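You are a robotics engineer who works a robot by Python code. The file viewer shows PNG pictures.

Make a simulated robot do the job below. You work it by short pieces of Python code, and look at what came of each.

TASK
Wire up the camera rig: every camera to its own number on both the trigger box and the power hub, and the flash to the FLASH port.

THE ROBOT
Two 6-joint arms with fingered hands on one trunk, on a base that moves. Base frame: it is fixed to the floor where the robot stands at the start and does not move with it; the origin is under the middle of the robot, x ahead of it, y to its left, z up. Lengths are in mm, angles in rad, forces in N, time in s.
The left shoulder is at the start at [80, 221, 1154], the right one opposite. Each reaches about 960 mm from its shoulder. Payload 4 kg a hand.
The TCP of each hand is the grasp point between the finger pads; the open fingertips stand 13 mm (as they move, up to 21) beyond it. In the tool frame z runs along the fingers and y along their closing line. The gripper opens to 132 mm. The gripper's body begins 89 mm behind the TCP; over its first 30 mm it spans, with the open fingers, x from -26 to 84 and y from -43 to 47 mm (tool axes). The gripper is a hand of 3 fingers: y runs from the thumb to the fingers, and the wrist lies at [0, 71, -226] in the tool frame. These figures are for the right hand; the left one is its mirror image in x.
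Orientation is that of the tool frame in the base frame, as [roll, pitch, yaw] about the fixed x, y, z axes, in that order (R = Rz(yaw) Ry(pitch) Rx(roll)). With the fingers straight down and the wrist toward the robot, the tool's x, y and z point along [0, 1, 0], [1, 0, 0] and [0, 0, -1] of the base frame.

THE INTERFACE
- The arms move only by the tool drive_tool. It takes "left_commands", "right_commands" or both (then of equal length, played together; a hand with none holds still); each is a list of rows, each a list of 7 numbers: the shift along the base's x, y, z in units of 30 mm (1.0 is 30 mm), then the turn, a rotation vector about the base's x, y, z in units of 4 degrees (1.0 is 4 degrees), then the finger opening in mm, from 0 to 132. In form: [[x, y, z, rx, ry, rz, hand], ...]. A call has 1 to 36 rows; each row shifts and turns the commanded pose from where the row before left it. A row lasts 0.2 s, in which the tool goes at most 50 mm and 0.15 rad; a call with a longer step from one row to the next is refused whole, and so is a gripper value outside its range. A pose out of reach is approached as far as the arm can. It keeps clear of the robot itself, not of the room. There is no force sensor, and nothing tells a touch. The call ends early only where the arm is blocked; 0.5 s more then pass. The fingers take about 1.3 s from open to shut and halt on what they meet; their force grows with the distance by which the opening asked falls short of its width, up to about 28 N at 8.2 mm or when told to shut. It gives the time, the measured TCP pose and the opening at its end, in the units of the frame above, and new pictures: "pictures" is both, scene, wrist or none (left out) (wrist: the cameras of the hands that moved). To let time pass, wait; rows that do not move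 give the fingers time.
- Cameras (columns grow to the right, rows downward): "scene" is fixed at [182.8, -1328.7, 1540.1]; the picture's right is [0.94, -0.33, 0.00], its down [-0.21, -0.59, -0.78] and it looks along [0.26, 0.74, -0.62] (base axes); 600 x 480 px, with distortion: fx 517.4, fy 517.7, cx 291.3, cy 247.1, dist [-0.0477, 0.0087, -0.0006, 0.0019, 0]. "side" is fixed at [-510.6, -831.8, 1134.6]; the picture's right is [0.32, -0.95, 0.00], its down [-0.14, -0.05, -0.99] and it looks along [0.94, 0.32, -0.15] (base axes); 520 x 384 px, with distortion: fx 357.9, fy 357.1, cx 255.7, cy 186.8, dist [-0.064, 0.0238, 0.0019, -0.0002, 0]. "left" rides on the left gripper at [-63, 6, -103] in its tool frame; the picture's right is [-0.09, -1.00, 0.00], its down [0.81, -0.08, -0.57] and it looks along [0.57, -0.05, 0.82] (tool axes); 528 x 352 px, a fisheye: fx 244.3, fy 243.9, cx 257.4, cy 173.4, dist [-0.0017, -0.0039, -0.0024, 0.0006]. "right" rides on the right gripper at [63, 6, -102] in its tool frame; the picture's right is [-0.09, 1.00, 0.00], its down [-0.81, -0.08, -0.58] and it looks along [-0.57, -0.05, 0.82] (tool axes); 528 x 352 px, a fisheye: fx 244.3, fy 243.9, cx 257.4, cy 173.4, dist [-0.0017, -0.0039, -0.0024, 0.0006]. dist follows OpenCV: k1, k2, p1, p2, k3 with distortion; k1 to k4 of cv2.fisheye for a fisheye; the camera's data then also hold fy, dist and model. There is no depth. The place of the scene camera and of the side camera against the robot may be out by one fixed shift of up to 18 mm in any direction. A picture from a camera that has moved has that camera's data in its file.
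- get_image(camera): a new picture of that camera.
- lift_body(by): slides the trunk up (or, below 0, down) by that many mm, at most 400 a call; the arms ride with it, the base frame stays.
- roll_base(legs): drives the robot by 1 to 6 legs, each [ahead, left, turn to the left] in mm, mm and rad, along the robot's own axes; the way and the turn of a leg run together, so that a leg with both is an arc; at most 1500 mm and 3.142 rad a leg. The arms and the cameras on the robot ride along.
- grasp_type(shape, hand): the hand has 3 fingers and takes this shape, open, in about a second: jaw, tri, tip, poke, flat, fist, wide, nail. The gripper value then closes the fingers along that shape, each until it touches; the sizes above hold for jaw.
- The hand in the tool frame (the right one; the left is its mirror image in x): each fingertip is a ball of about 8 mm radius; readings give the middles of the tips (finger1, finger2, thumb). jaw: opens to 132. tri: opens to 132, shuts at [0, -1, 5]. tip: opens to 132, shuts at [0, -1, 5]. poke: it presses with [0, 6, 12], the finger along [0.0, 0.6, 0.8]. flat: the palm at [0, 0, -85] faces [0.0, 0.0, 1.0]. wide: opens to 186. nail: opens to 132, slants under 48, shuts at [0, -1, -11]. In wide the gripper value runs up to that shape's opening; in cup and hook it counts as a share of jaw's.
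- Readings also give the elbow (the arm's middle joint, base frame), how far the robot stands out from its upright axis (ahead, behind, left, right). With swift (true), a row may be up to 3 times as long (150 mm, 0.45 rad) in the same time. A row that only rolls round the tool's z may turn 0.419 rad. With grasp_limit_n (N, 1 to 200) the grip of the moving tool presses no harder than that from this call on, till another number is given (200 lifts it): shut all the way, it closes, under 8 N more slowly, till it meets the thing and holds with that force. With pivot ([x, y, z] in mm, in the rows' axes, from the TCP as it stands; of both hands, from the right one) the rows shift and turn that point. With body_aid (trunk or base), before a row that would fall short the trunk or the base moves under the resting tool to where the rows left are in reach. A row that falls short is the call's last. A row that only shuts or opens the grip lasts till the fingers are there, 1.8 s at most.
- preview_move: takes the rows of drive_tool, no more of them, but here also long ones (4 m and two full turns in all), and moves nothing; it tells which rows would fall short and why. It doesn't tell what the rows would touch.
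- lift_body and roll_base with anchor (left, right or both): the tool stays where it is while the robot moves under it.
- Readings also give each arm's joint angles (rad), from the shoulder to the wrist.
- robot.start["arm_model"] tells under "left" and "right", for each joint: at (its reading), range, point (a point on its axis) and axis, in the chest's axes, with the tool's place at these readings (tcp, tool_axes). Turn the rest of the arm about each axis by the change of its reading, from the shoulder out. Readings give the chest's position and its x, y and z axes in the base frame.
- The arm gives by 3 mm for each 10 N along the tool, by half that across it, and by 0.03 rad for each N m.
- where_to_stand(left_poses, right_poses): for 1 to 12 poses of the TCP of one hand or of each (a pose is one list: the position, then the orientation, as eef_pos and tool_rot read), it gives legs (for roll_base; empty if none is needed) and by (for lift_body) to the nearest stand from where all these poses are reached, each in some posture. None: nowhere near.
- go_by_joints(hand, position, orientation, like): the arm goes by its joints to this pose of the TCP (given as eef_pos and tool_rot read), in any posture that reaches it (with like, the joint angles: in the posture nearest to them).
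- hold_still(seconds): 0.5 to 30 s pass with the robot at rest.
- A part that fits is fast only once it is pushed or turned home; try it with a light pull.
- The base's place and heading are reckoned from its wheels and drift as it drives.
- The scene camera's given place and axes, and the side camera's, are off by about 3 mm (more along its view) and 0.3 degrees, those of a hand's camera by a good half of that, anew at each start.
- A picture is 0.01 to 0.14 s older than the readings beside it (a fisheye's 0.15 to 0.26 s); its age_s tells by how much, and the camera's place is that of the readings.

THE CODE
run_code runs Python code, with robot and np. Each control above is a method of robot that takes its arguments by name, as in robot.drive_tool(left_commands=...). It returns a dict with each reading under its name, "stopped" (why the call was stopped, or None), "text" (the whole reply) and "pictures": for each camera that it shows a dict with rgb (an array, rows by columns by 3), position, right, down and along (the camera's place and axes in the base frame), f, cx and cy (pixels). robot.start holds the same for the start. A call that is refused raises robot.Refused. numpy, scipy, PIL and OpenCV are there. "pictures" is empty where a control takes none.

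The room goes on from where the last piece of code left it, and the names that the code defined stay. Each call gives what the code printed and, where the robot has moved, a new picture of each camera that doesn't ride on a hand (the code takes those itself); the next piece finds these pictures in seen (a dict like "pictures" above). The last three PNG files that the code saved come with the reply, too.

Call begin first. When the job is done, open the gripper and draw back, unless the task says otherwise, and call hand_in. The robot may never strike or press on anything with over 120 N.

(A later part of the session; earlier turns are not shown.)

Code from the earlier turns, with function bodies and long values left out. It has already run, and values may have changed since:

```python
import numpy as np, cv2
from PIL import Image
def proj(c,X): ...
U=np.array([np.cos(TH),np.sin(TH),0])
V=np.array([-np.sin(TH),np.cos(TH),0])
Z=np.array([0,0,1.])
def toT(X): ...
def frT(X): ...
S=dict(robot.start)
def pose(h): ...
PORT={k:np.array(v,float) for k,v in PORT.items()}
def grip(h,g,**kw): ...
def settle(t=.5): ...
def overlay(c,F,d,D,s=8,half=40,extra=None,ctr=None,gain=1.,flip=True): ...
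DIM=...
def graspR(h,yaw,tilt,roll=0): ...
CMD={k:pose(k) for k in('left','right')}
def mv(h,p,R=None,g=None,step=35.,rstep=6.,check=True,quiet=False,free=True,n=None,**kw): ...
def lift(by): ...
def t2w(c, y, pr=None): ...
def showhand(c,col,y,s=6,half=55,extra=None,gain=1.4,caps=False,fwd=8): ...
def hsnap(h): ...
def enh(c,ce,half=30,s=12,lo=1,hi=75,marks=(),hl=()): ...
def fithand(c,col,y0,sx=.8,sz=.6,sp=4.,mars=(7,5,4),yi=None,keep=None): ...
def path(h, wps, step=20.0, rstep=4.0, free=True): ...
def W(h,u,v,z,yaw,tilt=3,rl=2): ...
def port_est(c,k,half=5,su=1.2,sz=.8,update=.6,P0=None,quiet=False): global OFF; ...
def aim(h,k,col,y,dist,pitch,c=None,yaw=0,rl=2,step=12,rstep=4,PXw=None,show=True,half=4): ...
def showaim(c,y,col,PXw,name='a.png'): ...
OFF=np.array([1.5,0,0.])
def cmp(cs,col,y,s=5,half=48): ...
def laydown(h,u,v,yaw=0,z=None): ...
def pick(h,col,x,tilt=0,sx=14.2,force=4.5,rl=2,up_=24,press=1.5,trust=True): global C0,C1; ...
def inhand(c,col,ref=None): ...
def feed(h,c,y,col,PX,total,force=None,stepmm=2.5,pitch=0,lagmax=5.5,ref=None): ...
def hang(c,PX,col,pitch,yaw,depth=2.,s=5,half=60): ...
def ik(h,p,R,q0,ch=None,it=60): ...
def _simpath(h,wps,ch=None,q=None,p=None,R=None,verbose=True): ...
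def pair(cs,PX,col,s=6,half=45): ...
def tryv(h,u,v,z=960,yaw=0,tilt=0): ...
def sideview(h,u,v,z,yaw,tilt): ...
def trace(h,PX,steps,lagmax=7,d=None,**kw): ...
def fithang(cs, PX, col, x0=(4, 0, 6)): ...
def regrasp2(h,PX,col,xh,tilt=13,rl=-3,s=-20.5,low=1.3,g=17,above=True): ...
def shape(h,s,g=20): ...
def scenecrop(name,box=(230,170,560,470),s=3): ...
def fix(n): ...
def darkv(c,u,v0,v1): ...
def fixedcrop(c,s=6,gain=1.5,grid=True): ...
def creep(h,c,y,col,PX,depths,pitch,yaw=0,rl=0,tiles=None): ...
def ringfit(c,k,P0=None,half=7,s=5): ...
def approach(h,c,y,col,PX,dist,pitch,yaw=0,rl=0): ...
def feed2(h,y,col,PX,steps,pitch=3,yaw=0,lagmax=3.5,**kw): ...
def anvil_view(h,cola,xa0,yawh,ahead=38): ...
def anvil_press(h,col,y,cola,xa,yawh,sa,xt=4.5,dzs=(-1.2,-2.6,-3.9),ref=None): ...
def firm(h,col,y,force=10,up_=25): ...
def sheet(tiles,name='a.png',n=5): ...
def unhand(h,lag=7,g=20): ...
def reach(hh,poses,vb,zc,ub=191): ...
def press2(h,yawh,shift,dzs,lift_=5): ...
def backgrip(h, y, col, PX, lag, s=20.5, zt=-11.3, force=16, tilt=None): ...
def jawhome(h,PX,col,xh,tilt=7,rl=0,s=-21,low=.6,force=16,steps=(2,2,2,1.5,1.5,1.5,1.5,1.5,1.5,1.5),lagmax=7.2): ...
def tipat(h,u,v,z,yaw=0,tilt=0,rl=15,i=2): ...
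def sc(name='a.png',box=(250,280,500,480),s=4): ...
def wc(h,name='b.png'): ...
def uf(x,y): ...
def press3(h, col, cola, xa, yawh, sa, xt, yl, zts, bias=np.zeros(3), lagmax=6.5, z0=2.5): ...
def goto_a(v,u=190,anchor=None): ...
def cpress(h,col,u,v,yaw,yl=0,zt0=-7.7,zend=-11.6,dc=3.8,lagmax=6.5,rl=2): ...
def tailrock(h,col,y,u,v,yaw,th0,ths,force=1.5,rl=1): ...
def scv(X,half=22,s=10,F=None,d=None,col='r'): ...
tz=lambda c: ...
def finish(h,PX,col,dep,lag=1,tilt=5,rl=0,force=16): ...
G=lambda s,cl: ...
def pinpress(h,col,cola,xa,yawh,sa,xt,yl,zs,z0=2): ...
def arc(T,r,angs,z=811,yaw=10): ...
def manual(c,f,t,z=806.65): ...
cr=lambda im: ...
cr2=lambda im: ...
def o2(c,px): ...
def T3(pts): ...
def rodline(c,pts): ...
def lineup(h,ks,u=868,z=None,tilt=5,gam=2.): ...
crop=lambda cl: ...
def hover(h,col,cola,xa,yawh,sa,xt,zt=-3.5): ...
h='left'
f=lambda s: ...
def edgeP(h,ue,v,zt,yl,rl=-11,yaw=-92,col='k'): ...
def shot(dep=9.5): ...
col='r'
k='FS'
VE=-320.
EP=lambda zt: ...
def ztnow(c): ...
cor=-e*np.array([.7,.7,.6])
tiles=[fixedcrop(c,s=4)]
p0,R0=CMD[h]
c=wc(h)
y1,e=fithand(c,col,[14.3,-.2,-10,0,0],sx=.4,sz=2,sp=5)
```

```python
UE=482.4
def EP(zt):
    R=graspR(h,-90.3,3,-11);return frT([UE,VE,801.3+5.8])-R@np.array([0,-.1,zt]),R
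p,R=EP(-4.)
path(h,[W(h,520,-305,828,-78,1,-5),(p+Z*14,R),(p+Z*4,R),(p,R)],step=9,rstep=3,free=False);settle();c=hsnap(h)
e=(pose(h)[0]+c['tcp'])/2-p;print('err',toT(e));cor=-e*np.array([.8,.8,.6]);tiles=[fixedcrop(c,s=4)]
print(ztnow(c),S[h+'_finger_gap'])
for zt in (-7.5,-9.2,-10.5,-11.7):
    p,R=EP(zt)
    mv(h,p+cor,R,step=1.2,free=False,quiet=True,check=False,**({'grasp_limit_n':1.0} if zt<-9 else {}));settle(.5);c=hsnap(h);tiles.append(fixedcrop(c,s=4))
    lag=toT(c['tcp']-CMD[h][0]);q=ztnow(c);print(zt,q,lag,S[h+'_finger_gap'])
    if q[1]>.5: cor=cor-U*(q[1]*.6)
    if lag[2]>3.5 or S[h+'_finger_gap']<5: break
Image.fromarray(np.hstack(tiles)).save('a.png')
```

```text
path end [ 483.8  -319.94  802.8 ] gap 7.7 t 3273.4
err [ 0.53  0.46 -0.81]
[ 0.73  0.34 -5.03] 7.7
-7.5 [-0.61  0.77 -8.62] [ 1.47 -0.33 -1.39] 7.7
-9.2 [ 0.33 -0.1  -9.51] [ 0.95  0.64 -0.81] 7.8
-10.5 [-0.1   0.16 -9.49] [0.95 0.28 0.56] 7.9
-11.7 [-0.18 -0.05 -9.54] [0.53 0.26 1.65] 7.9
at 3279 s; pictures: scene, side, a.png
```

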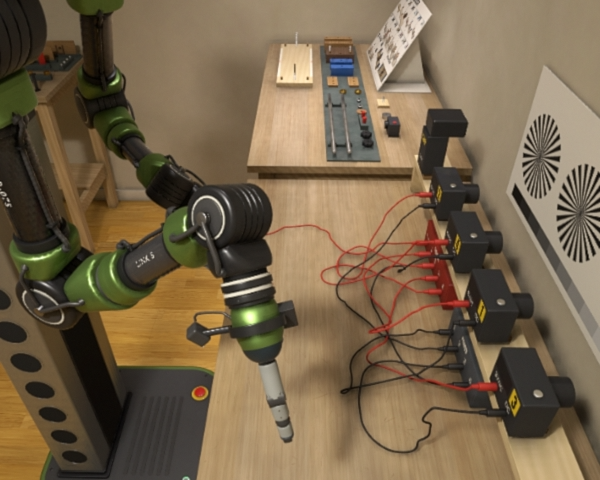

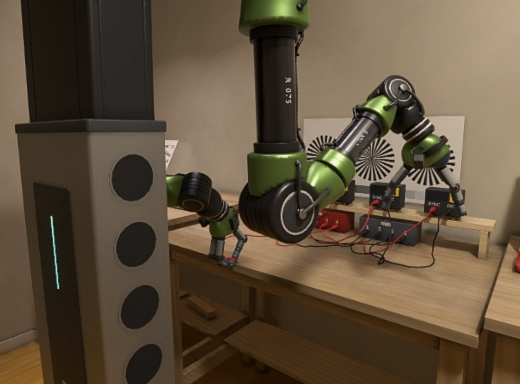

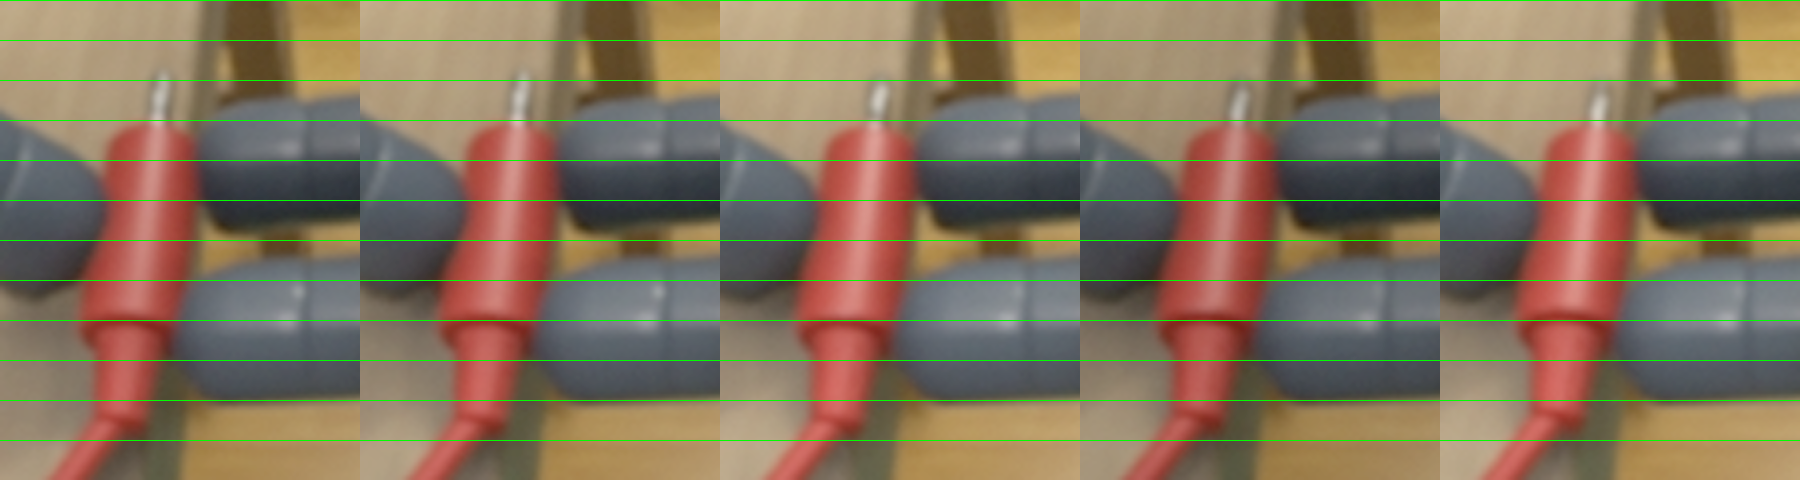

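```python
tiles=[]
for zt in (-12.8,-13.8,-14.8,-15.7,-16.5):
    p,R=EP(zt)
    mv(h,p+cor,R,step=1.2,free=False,quiet=True,check=False,grasp_limit_n=1.0);settle(.6);c=hsnap(h);tiles.append(fixedcrop(c,s=4))
    lag=toT(c['tcp']-CMD[h][0]);q=ztnow(c);print(zt,q,lag,S[h+'_finger_gap'])
    if q[1]>.6: cor=cor-U*(q[1]*.6)
    if lag[2]>4.8 or S[h+'_finger_gap']<5 or q[2]<-13.3: break
y1,e=fithand(c,col,[14.4,-.4,-10.5,0,0],sx=.4,sz=2,sp=4);print(y1,e,S[h+'_fingertips'])
Image.fromarray(np.hstack(tiles)).save('a.png')
```

```text
-12.8 [  0.33   0.79 -10.74] [1.4  0.76 1.69] 8.0
-13.8 [ -0.48   0.1  -11.8 ] [ 1.2  -0.05  1.55] 8.3
-14.8 [ -0.47   0.1  -11.85] [1.03 0.   2.48] 8.6
-15.7 [ -0.97   0.06 -11.55] [ 0.76 -0.44  3.68] 8.8
-16.5 [ -0.71   0.67 -11.64] [ 1.25 -0.13  4.49] 9.3
[14.22  0.36 -9.29  1.68 -0.2 ] 0.5710051872773001 [[-11.9, 12.3, -10.2], [12.4, 11.9, -10.8], [0.2, -12.8, -12.8]]
at 3284 s; pictures: scene, side, a.png
```

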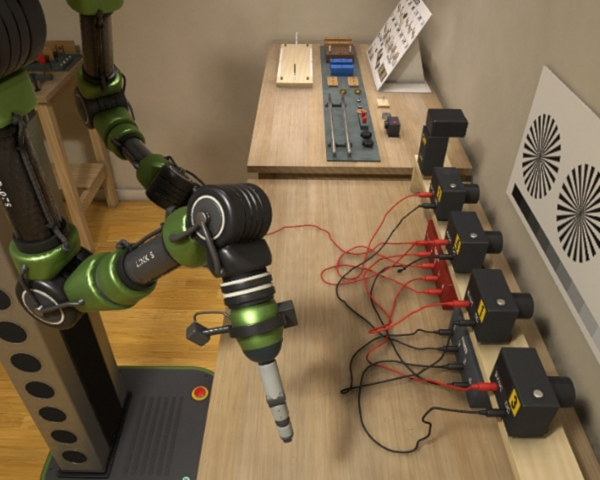

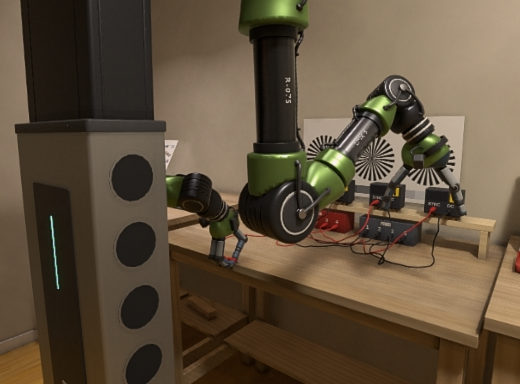

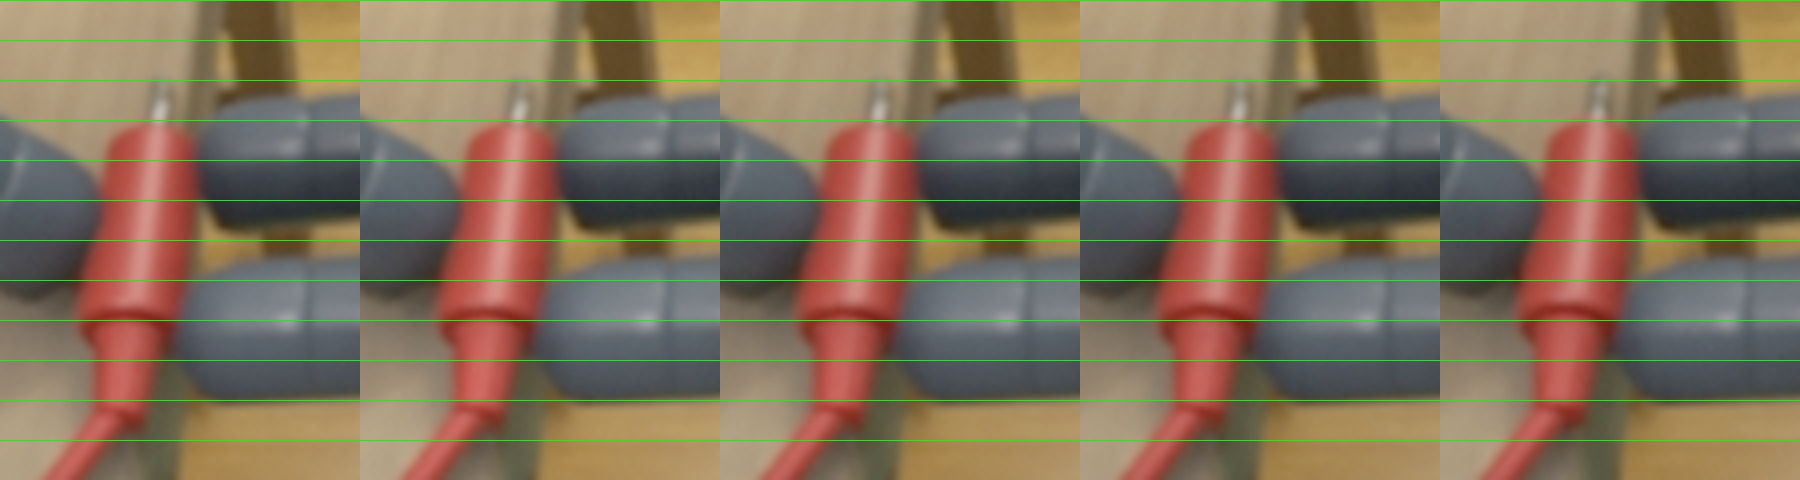

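```python
p0,R0=CMD[h];mv(h,p0+Z*2,R0,step=1.2,free=False,quiet=True,check=False)
grip(h,0,grasp_limit_n=3.5);grip(h,0,grasp_limit_n=6);print(S[h+'_finger_gap']);c=hsnap(h);tiles=[fixedcrop(c,s=4)]
p0,R0=CMD[h];mv(h,p0+Z*10,R0,step=2,free=False,quiet=True,check=False);settle();c=hsnap(h);tiles.append(fixedcrop(c,s=4));print(S[h+'_finger_gap'])
p0,R0=CMD[h]
path(h,[(p0+Z*15,R0),W(h,520,-310,830,-80,0,-5),W(h,580,-250,845,-45,0,0),W(h,660,-170,850,-10,0,0)],step=11,rstep=3);settle()
c=wc(h);tiles.append(fixedcrop(c,s=4))
y1,e=fithand(c,col,[14.3,-.2,-9.5,0,0],sx=.3,sz=2,sp=5);print(y1,e,S[h+'_finger_gap'])
Image.fromarray(np.hstack(tiles+[cv2.resize(showhand(c,col,y1,s=4,half=60,gain=1.7),(480,480))])).save('a.png')
```

```text
8.8
8.0
path end [ 662.21 -170.72  849.3 ] gap 8.0 t 3294.4
[14.53 -0.31 -6.22 -0.61  4.62] 0.5231777065284411 8.0
at 3295 s; pictures: scene, side, b.png, a.png
```

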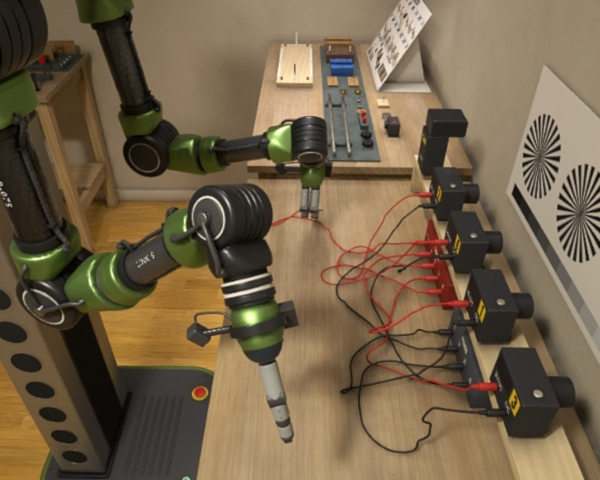

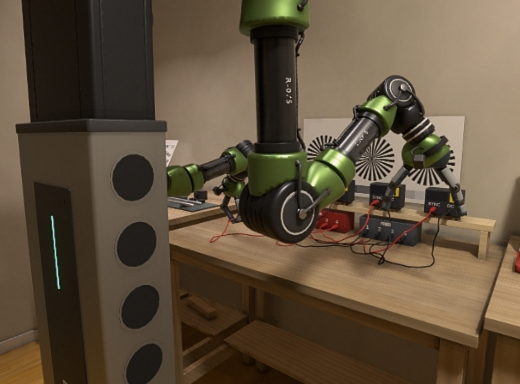

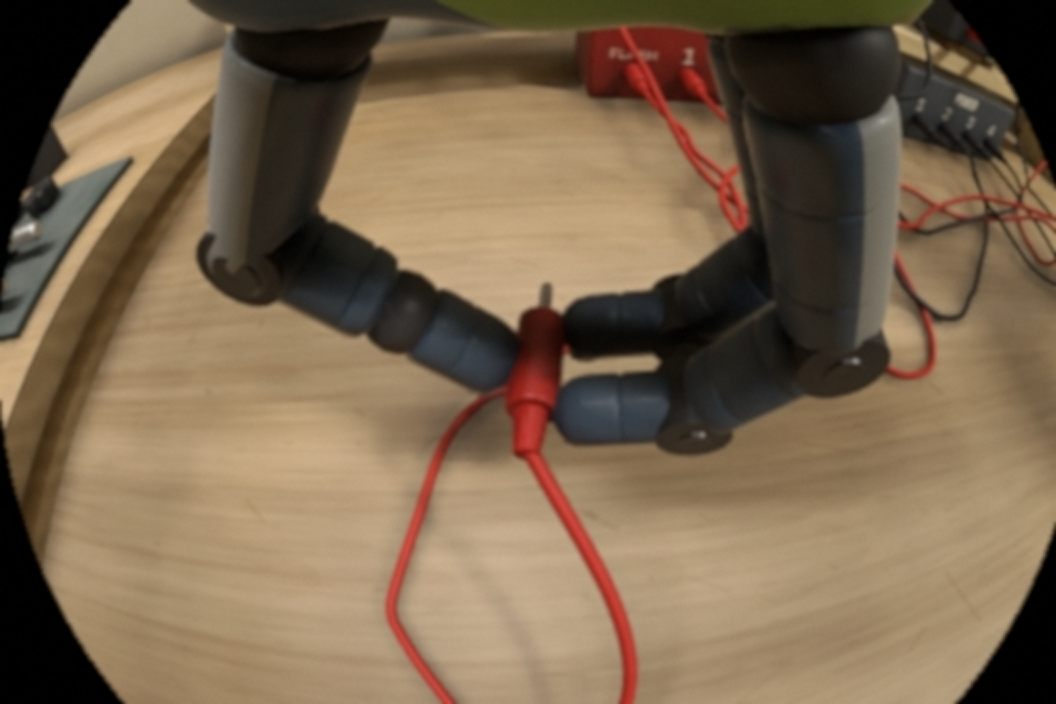

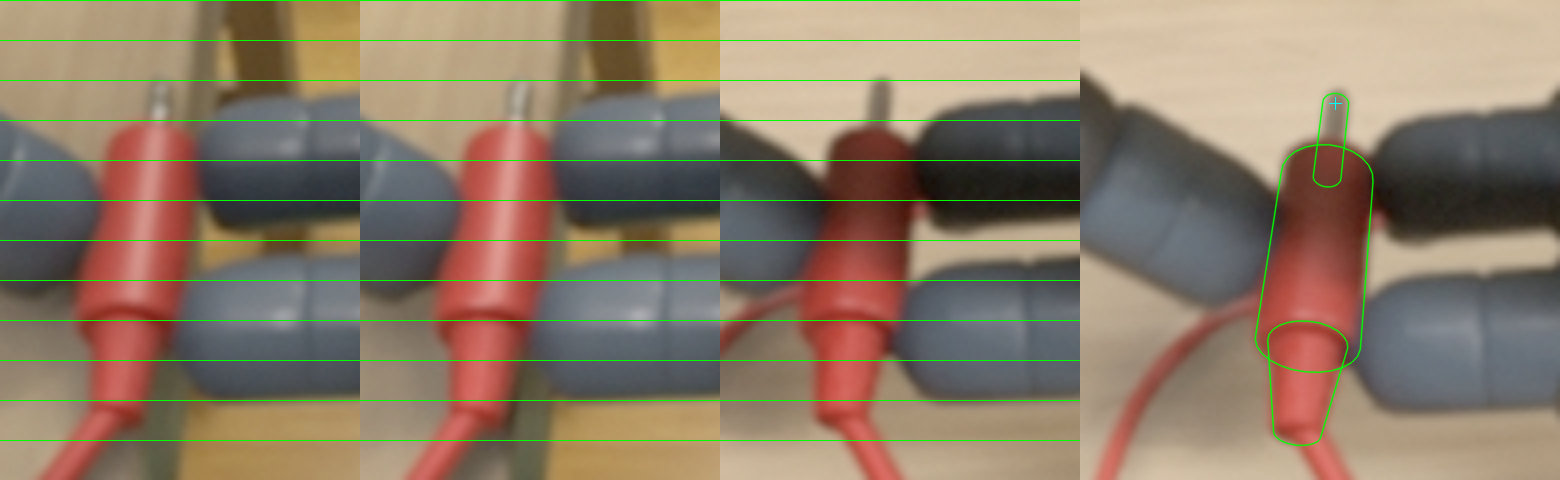

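```python
y=np.array([14.4,.1,-8.7,.8,1.5])
t0=showhand(c,col,y,s=4,half=60,gain=1.7)
lift(60)
path(h,[W(h,700,-110,925,-3,0,0),W(h,770,-66,925,0,0,0)],step=13,rstep=3);settle();c=wc(h)
PX,sco=port_est(c,k,half=9,update=0)
Image.fromarray(np.hstack([t0,showhand(c,col,y,s=4,half=60,gain=1.7),enh(c,PX,s=8,half=30,marks=[PX])])).save('a.png');print(S[h+'_finger_gap'])
```

```text
path end [771.41 -65.04 925.2 ] gap 8.0 t 3300.0
port FS [922.26 -65.07 929.46] score 0.90 shift [ 0.98 -0.57  0.96]
8.0
at 3301 s; pictures: scene, side, b.png, a.png
```

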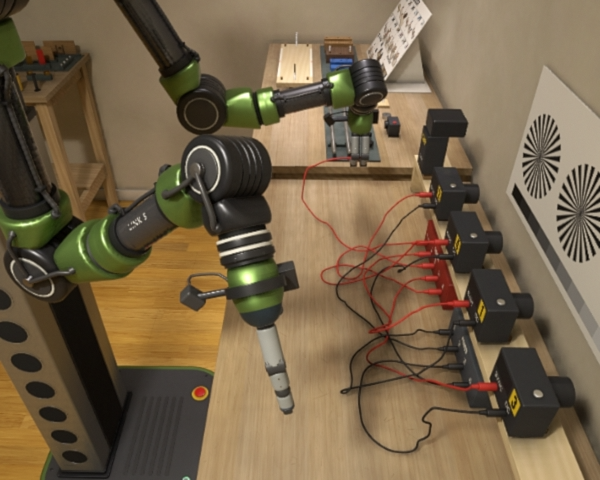

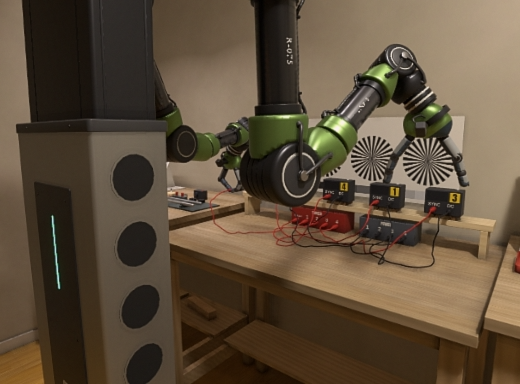

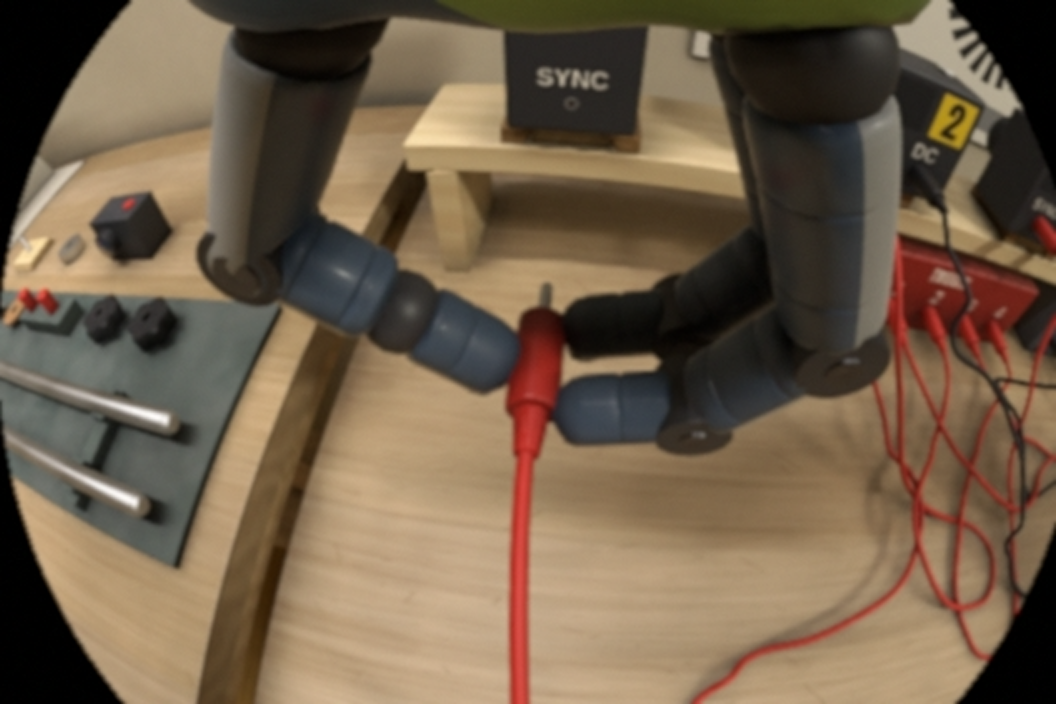

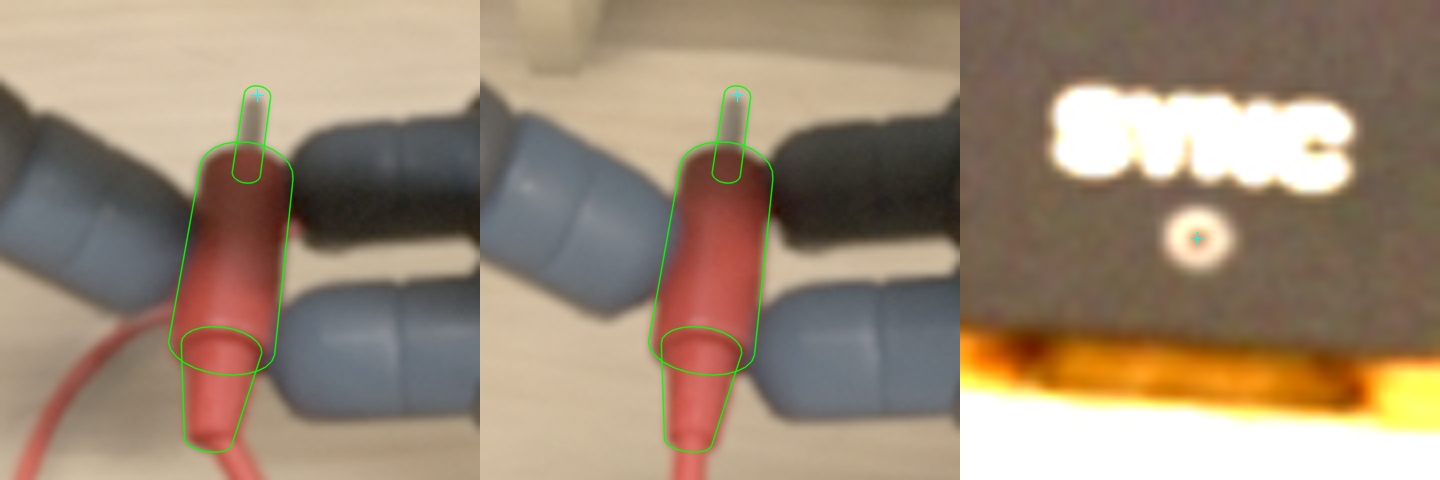

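```python
y1,e=fithand(c,col,[14.3,0,-8.2,.6,2],sx=.3,sz=.7,sp=2);print(y1,e)
y=np.array([14.3,0,-8.0,.6,2.])
OFF[:2]+=.6*(toT(PX)-PORT[k]-OFF)[:2]
c,PX=aim(h,k,col,y,50,3,rl=0,half=6)
c,PX=aim(h,k,col,y,30,3,c=c,rl=0,half=5)
s_=fix('scene');print(proj(s_,PX))
im=cv2.resize(s_['rgb'][40:220,330:510],None,fx=5,fy=5,interpolation=cv2.INTER_CUBIC)
for z in (928.5,1000,1050):
    for du in (0,):
        q=(proj(s_,frT([toT(PX)[0]+du,toT(PX)[1],z]))-[330,40]+.5)*5;cv2.drawMarker(im,tuple(map(int,q)),(0,255,255),cv2.MARKER_CROSS,12,1)
Image.fromarray(im).save('c.png');showaim(c,y,col,PX);wc(h)
```

```text
[15.02 -0.07 -5.16  0.03  5.32] 0.2942908422889397
port FS [922.46 -64.62 928.97] score 0.89 shift [0.59 0.23 0.47]
  tip to port: along 50.9, left -1.2, up -0.4 gap 8.0
port FS [923.13 -64.85 929.12] score 0.89 shift [ 0.9  -0.14  0.62]
  tip to port: along 31.0, left -0.1, up 0.3 gap 8.0
[420.58 158.02]
at 3304 s; pictures: scene, side, c.png, a.png, b.png
```

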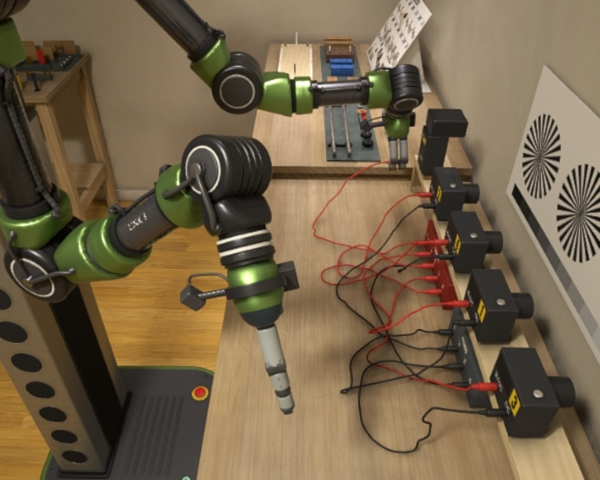

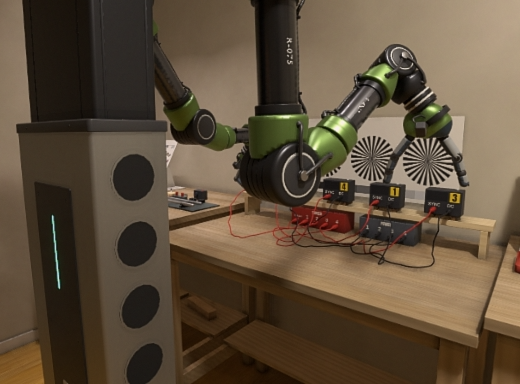

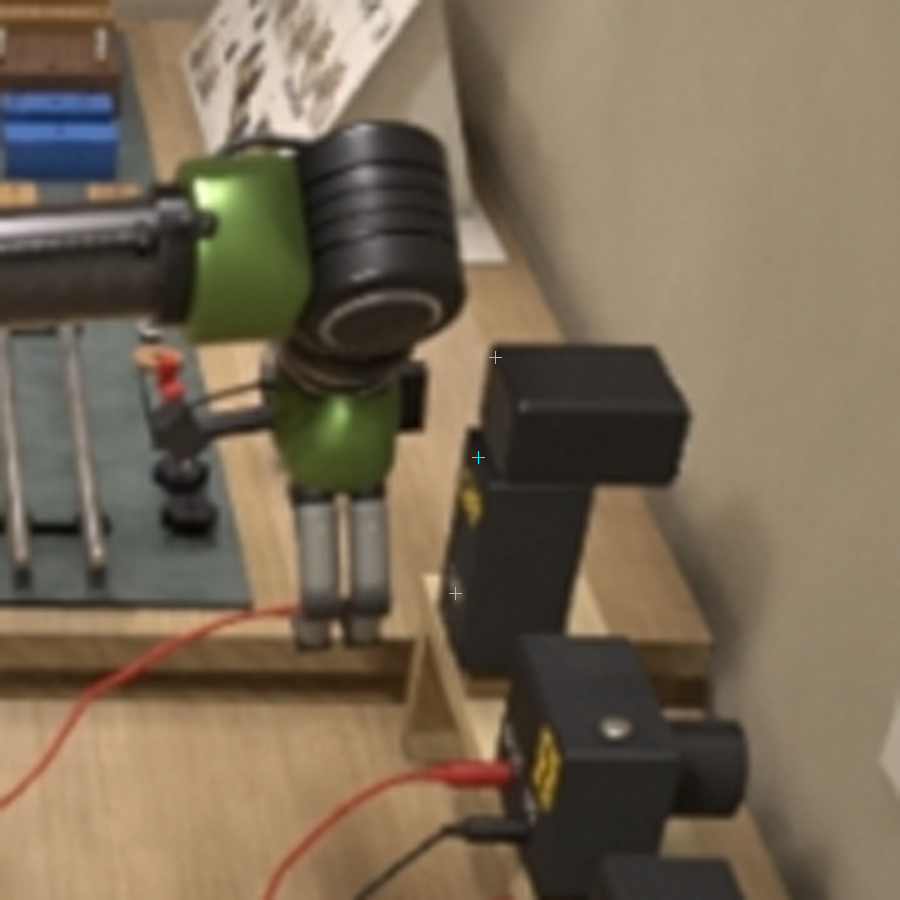

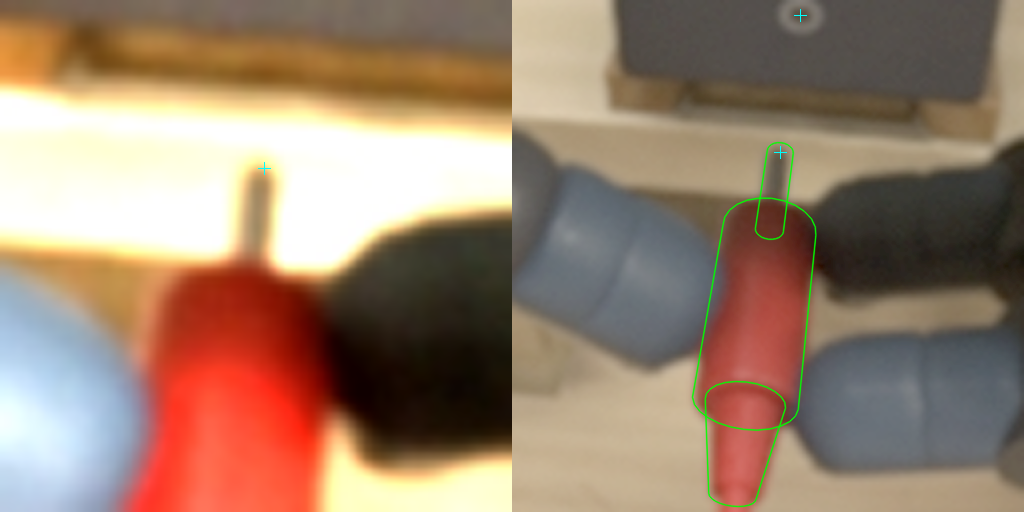

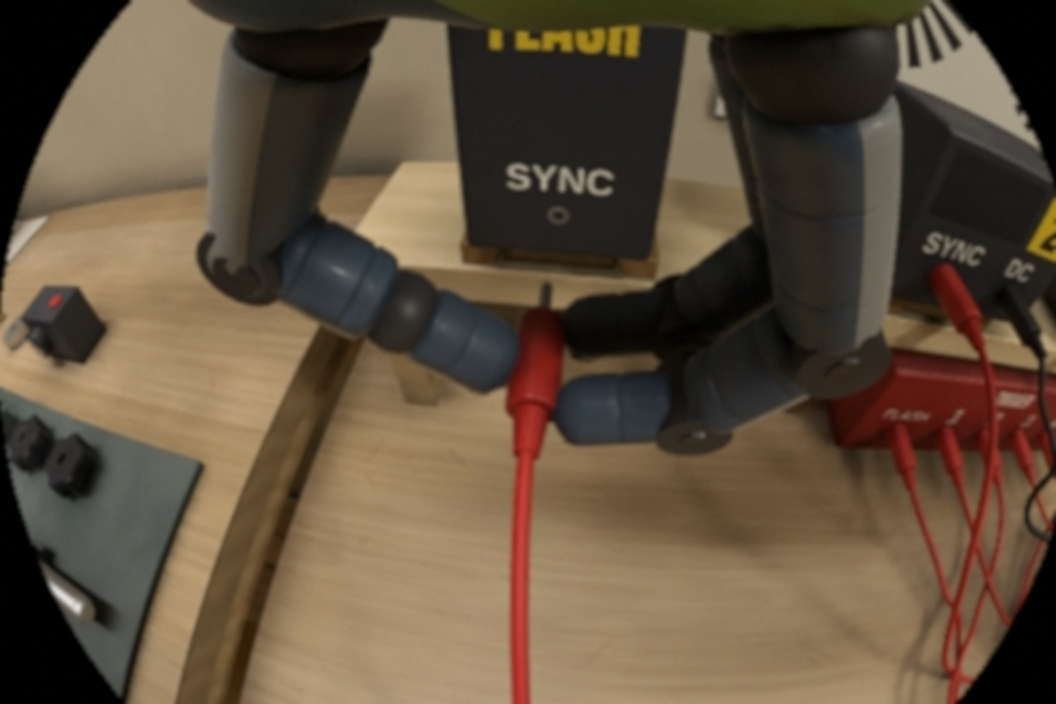

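```python
y2,e=fithand(c,col,[13.2,0,-9.4,.6,3],sx=3,sz=.05,sp=.3);print(y2,e)
y=np.array([13.3,-.25,-9.2,.4,3.])
c,PX=aim(h,k,col,y,18,3,c=c,rl=0,half=4)
showaim(c,y,col,PX)
```

```text
[12.98  0.47 -9.06  0.42  4.16] 0.327171082541744
port FS [922.92 -64.98 928.6 ] score 0.85 shift [ 0.15 -0.19  0.1 ]
  tip to port: along 18.5, left 0.8, up 0.6 gap 8.0
at 3306 s; pictures: scene, side, a.png
```

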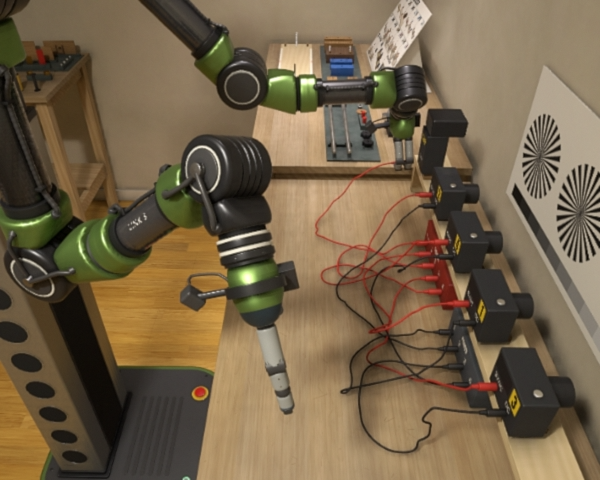

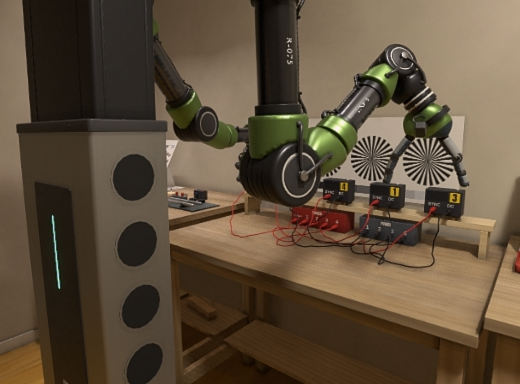

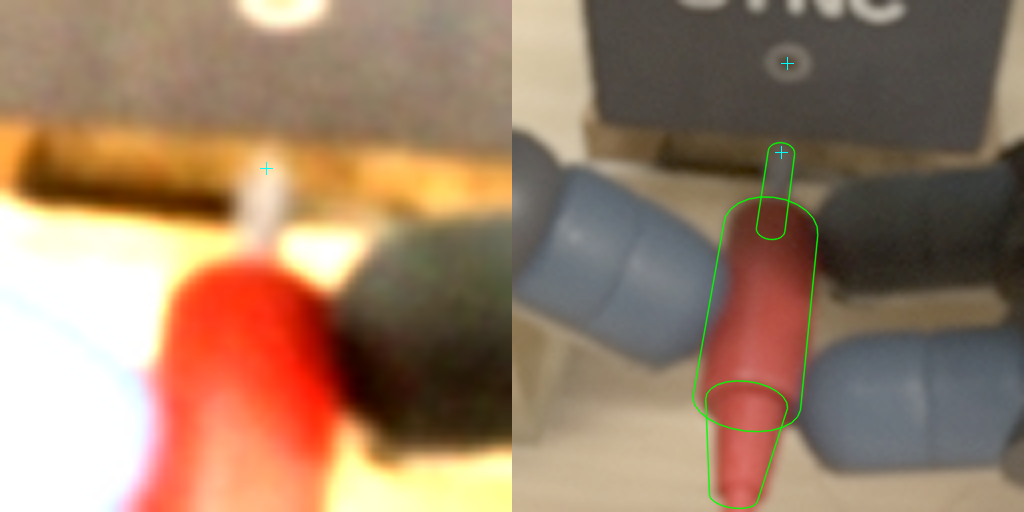

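```python
y[1]=-.15
c,PX=aim(h,k,col,y,8,3,c=c,rl=0,half=3)
F,d=t2w(c,y);t0=enh(c,F+d*12,s=8,half=28,marks=[PX,F+d*14])
c,t=approach(h,c,y,col,PX,2.8,3)
F,d=t2w(c,y);print(toT(F+d*14-PX));t1=enh(c,F+d*12,s=8,half=28)
Image.fromarray(np.hstack([t0,t1,showhand(c,col,y,s=4,half=56,gain=1.9,extra=[PX],fwd=14)])).save('a.png')
```

```text
port FS [923.45 -64.67 928.84] score 0.80 shift [0.59 0.24 0.34]
  tip to port: along 8.4, left -0.8, up -0.3 gap 8.0
[-1.84 -0.04 -1.64]
at 3309 s; pictures: scene, side, a.png
```

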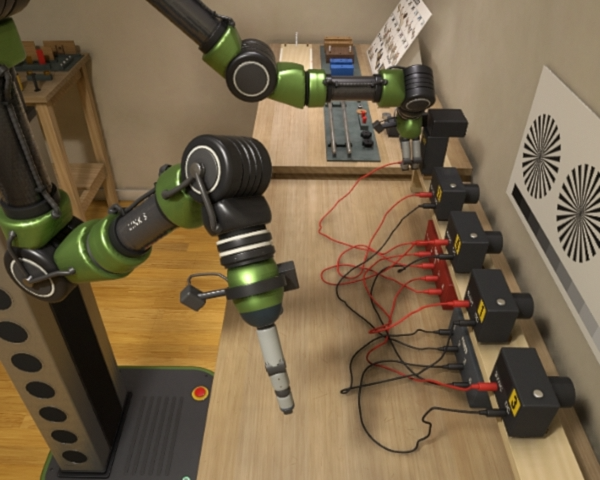

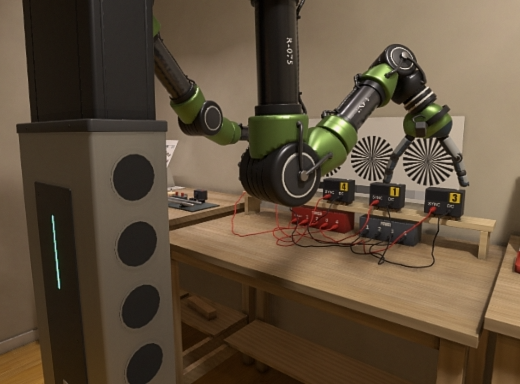

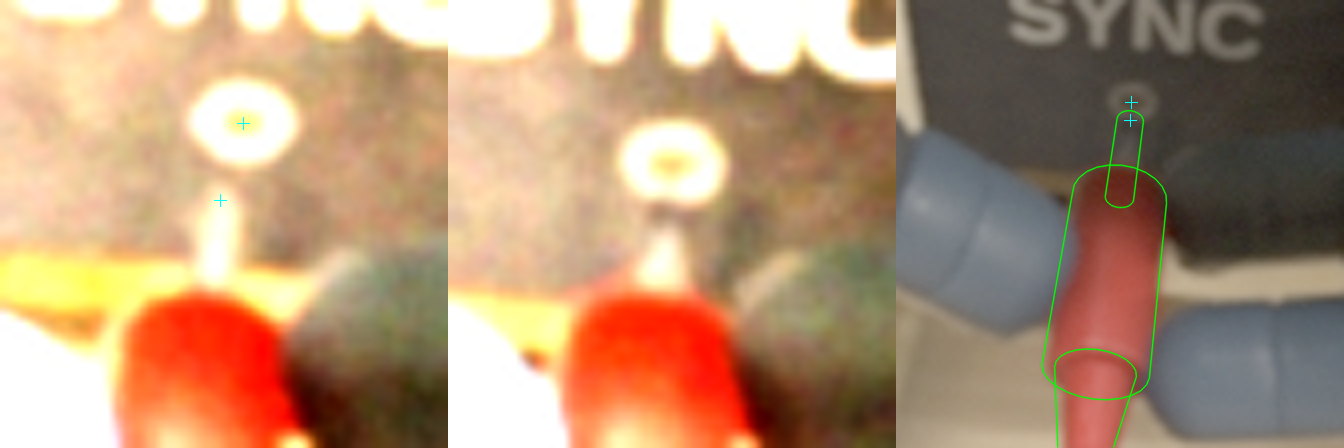

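```python
p,R=CMD[h];F0,_=t2w(c,y,(p,R));print('cmd tip',toT(F0+_*14-PX))
mv(h,p+Z*1.1,R,step=1.3,free=False,quiet=True,check=False);settle();c=hsnap(h);F,d=t2w(c,y);print(toT(F+d*14-PX))
tiles=[enh(c,F+d*12,s=6,half=28)]
for i in range(3):
    c,tl=feed2(h,y,col,PX,[1.7],pitch=2,lagmax=3);F,d=t2w(c,y);tiles.append(enh(c,F+d*12,s=6,half=28))
    if toT(CMD[h][0]-c['tcp'])[0]>2.4: break
Image.fromarray(np.hstack(tiles+[cv2.resize(tl[-1],(336,336))])).save('a.png')
```

```text
cmd tip [-2.22 -0.9  -1.44]
[-1.99 -0.24  0.49]
  tip-port [-1.6  0.3 -0.4] lag [ 1.  -1.2  0.2] gap 8.3
  tip-port [ 0.5  0.3 -0.2] lag [ 0.7 -1.2  0. ] gap 8.2
  tip-port [ 1.8  0.3 -0.6] lag [ 1.1 -1.2  0.6] gap 8.2
at 3313 s; pictures: scene, side, a.png
```

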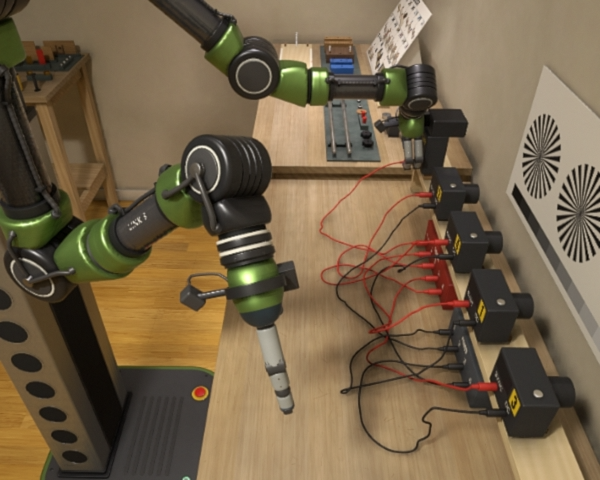

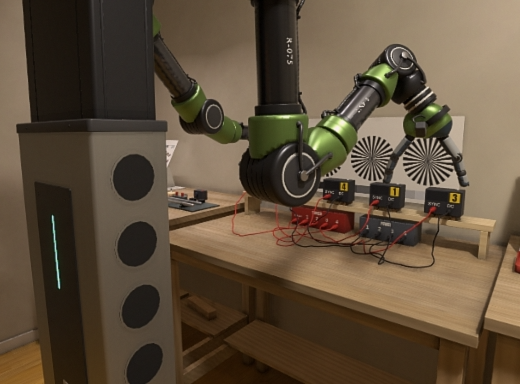

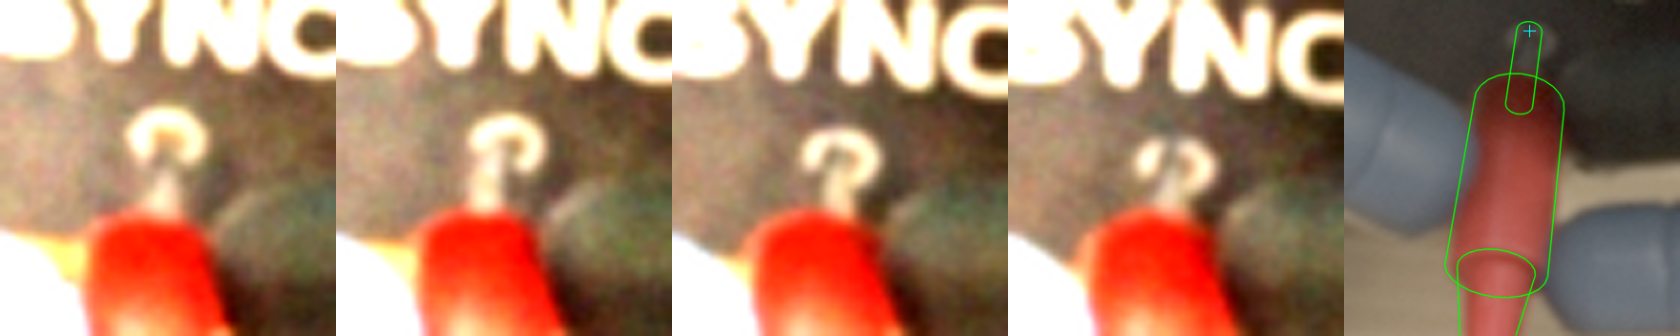

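```python
p,R=CMD[h];mv(h,p-V*.4,R,step=1.3,free=False,quiet=True,check=False)
tiles=[]
for i in range(4):
    c,tl=feed2(h,y,col,PX,[1.6],pitch=1,lagmax=3);F,d=t2w(c,y);tiles.append(fixedcrop(c,s=4,gain=2.2))
    if toT(CMD[h][0]-c['tcp'])[0]>2.4: break
Image.fromarray(np.hstack(tiles)).save('a.png')
s_=fix('scene');Image.fromarray(cv2.resize(s_['rgb'][60:200,350:490],None,fx=6,fy=6,interpolation=cv2.INTER_CUBIC)).save('c.png')
```

```text
tip-port [ 4.2 -0.9 -0.2] lag [ 0.2 -0.4  0.2] gap 8.0
  tip-port [5.1 0.4 0. ] lag [ 0.9 -1.6 -0. ] gap 8.0
  tip-port [ 5.9  0.3 -0.8] lag [ 1.8 -1.5  0.8] gap 8.0
  tip-port [ 6.8 -0.9  0. ] lag [ 2.4 -0.3  0. ] gap 7.5
at 3319 s; pictures: scene, side, a.png, c.png
```

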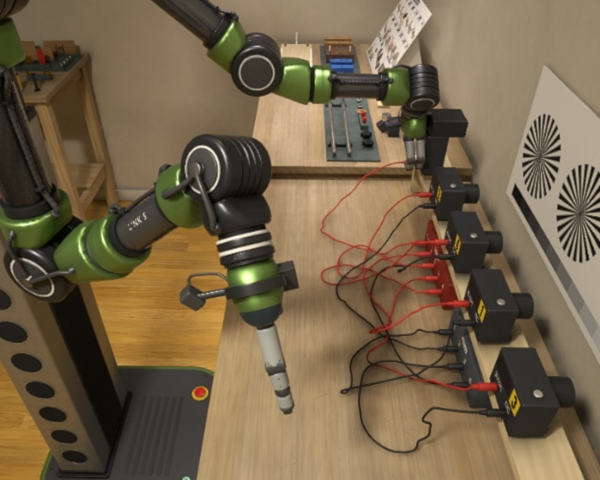

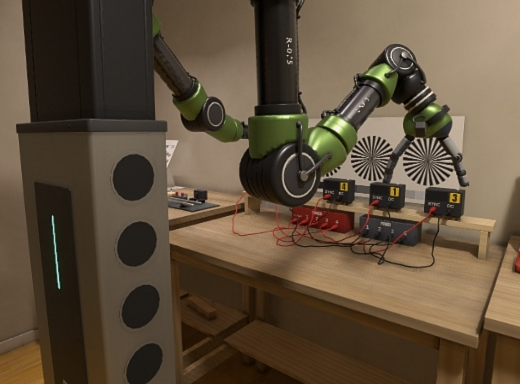

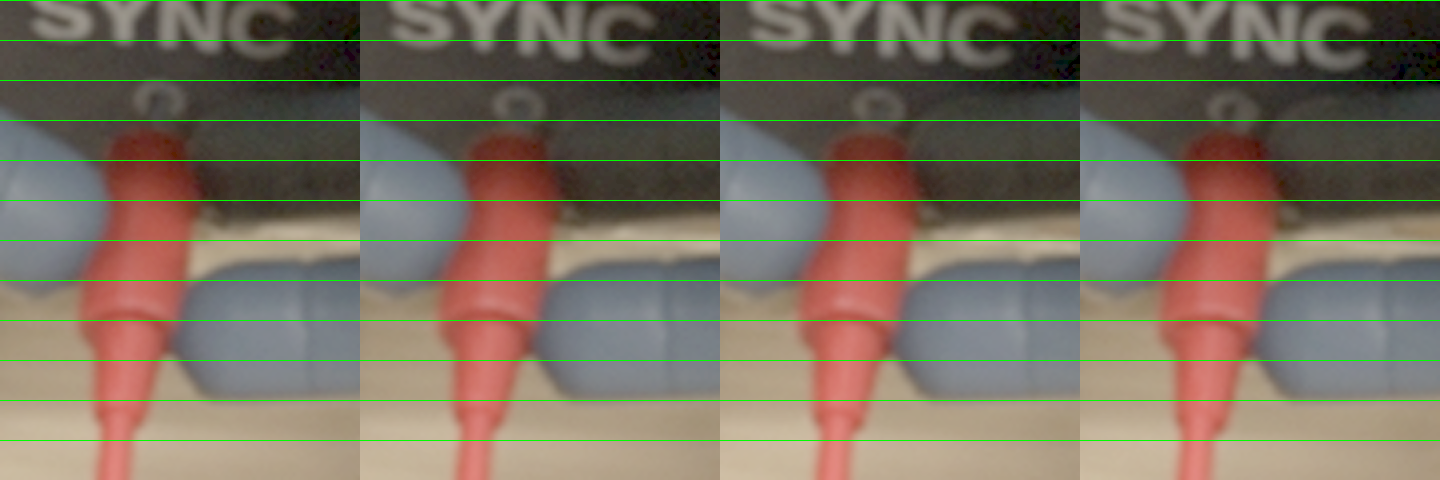

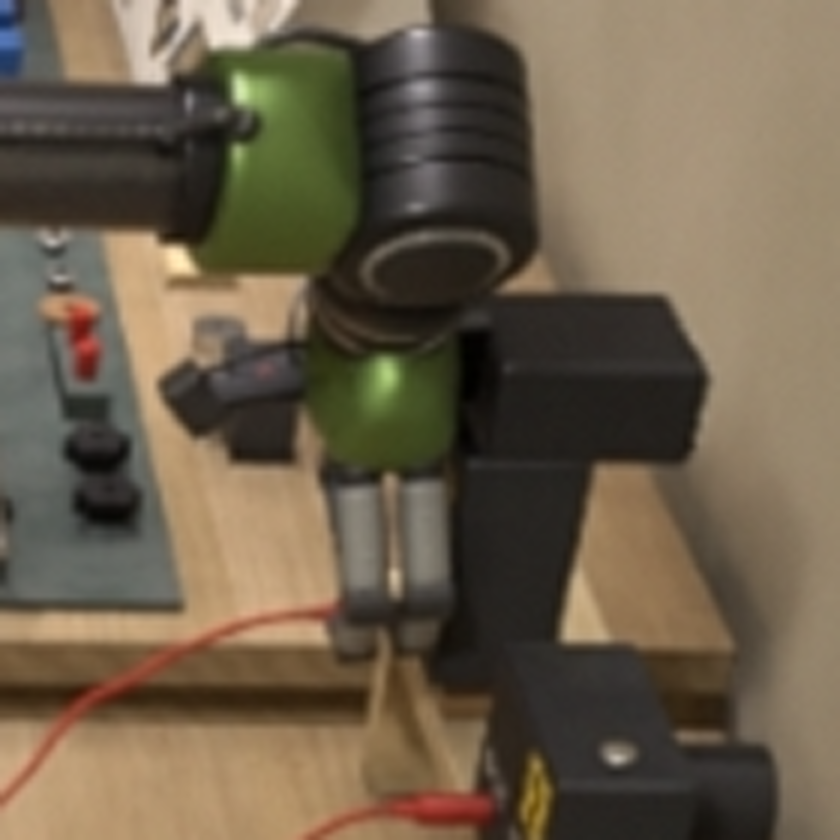

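```python
xh,t=finish(h,PX,col,6,2.4)
print(xh)
c=wc(h)
Image.fromarray(np.hstack([t,overlay(c,None,None,DIM[col],s=5,half=44,gain=2.2,ctr=PX-U*14)])).save('a.png')
```

```text
path end [878.71 -65.74 957.  ] gap 19.8 t 3321.9
hang depth,yaw,pitch,dv,dz [10.98  0.79 25.81  0.59 -1.22] 0.31
[10.98  0.79 25.81  0.59 -1.22]
at 3326 s; pictures: scene, side, b.png, a.png
```

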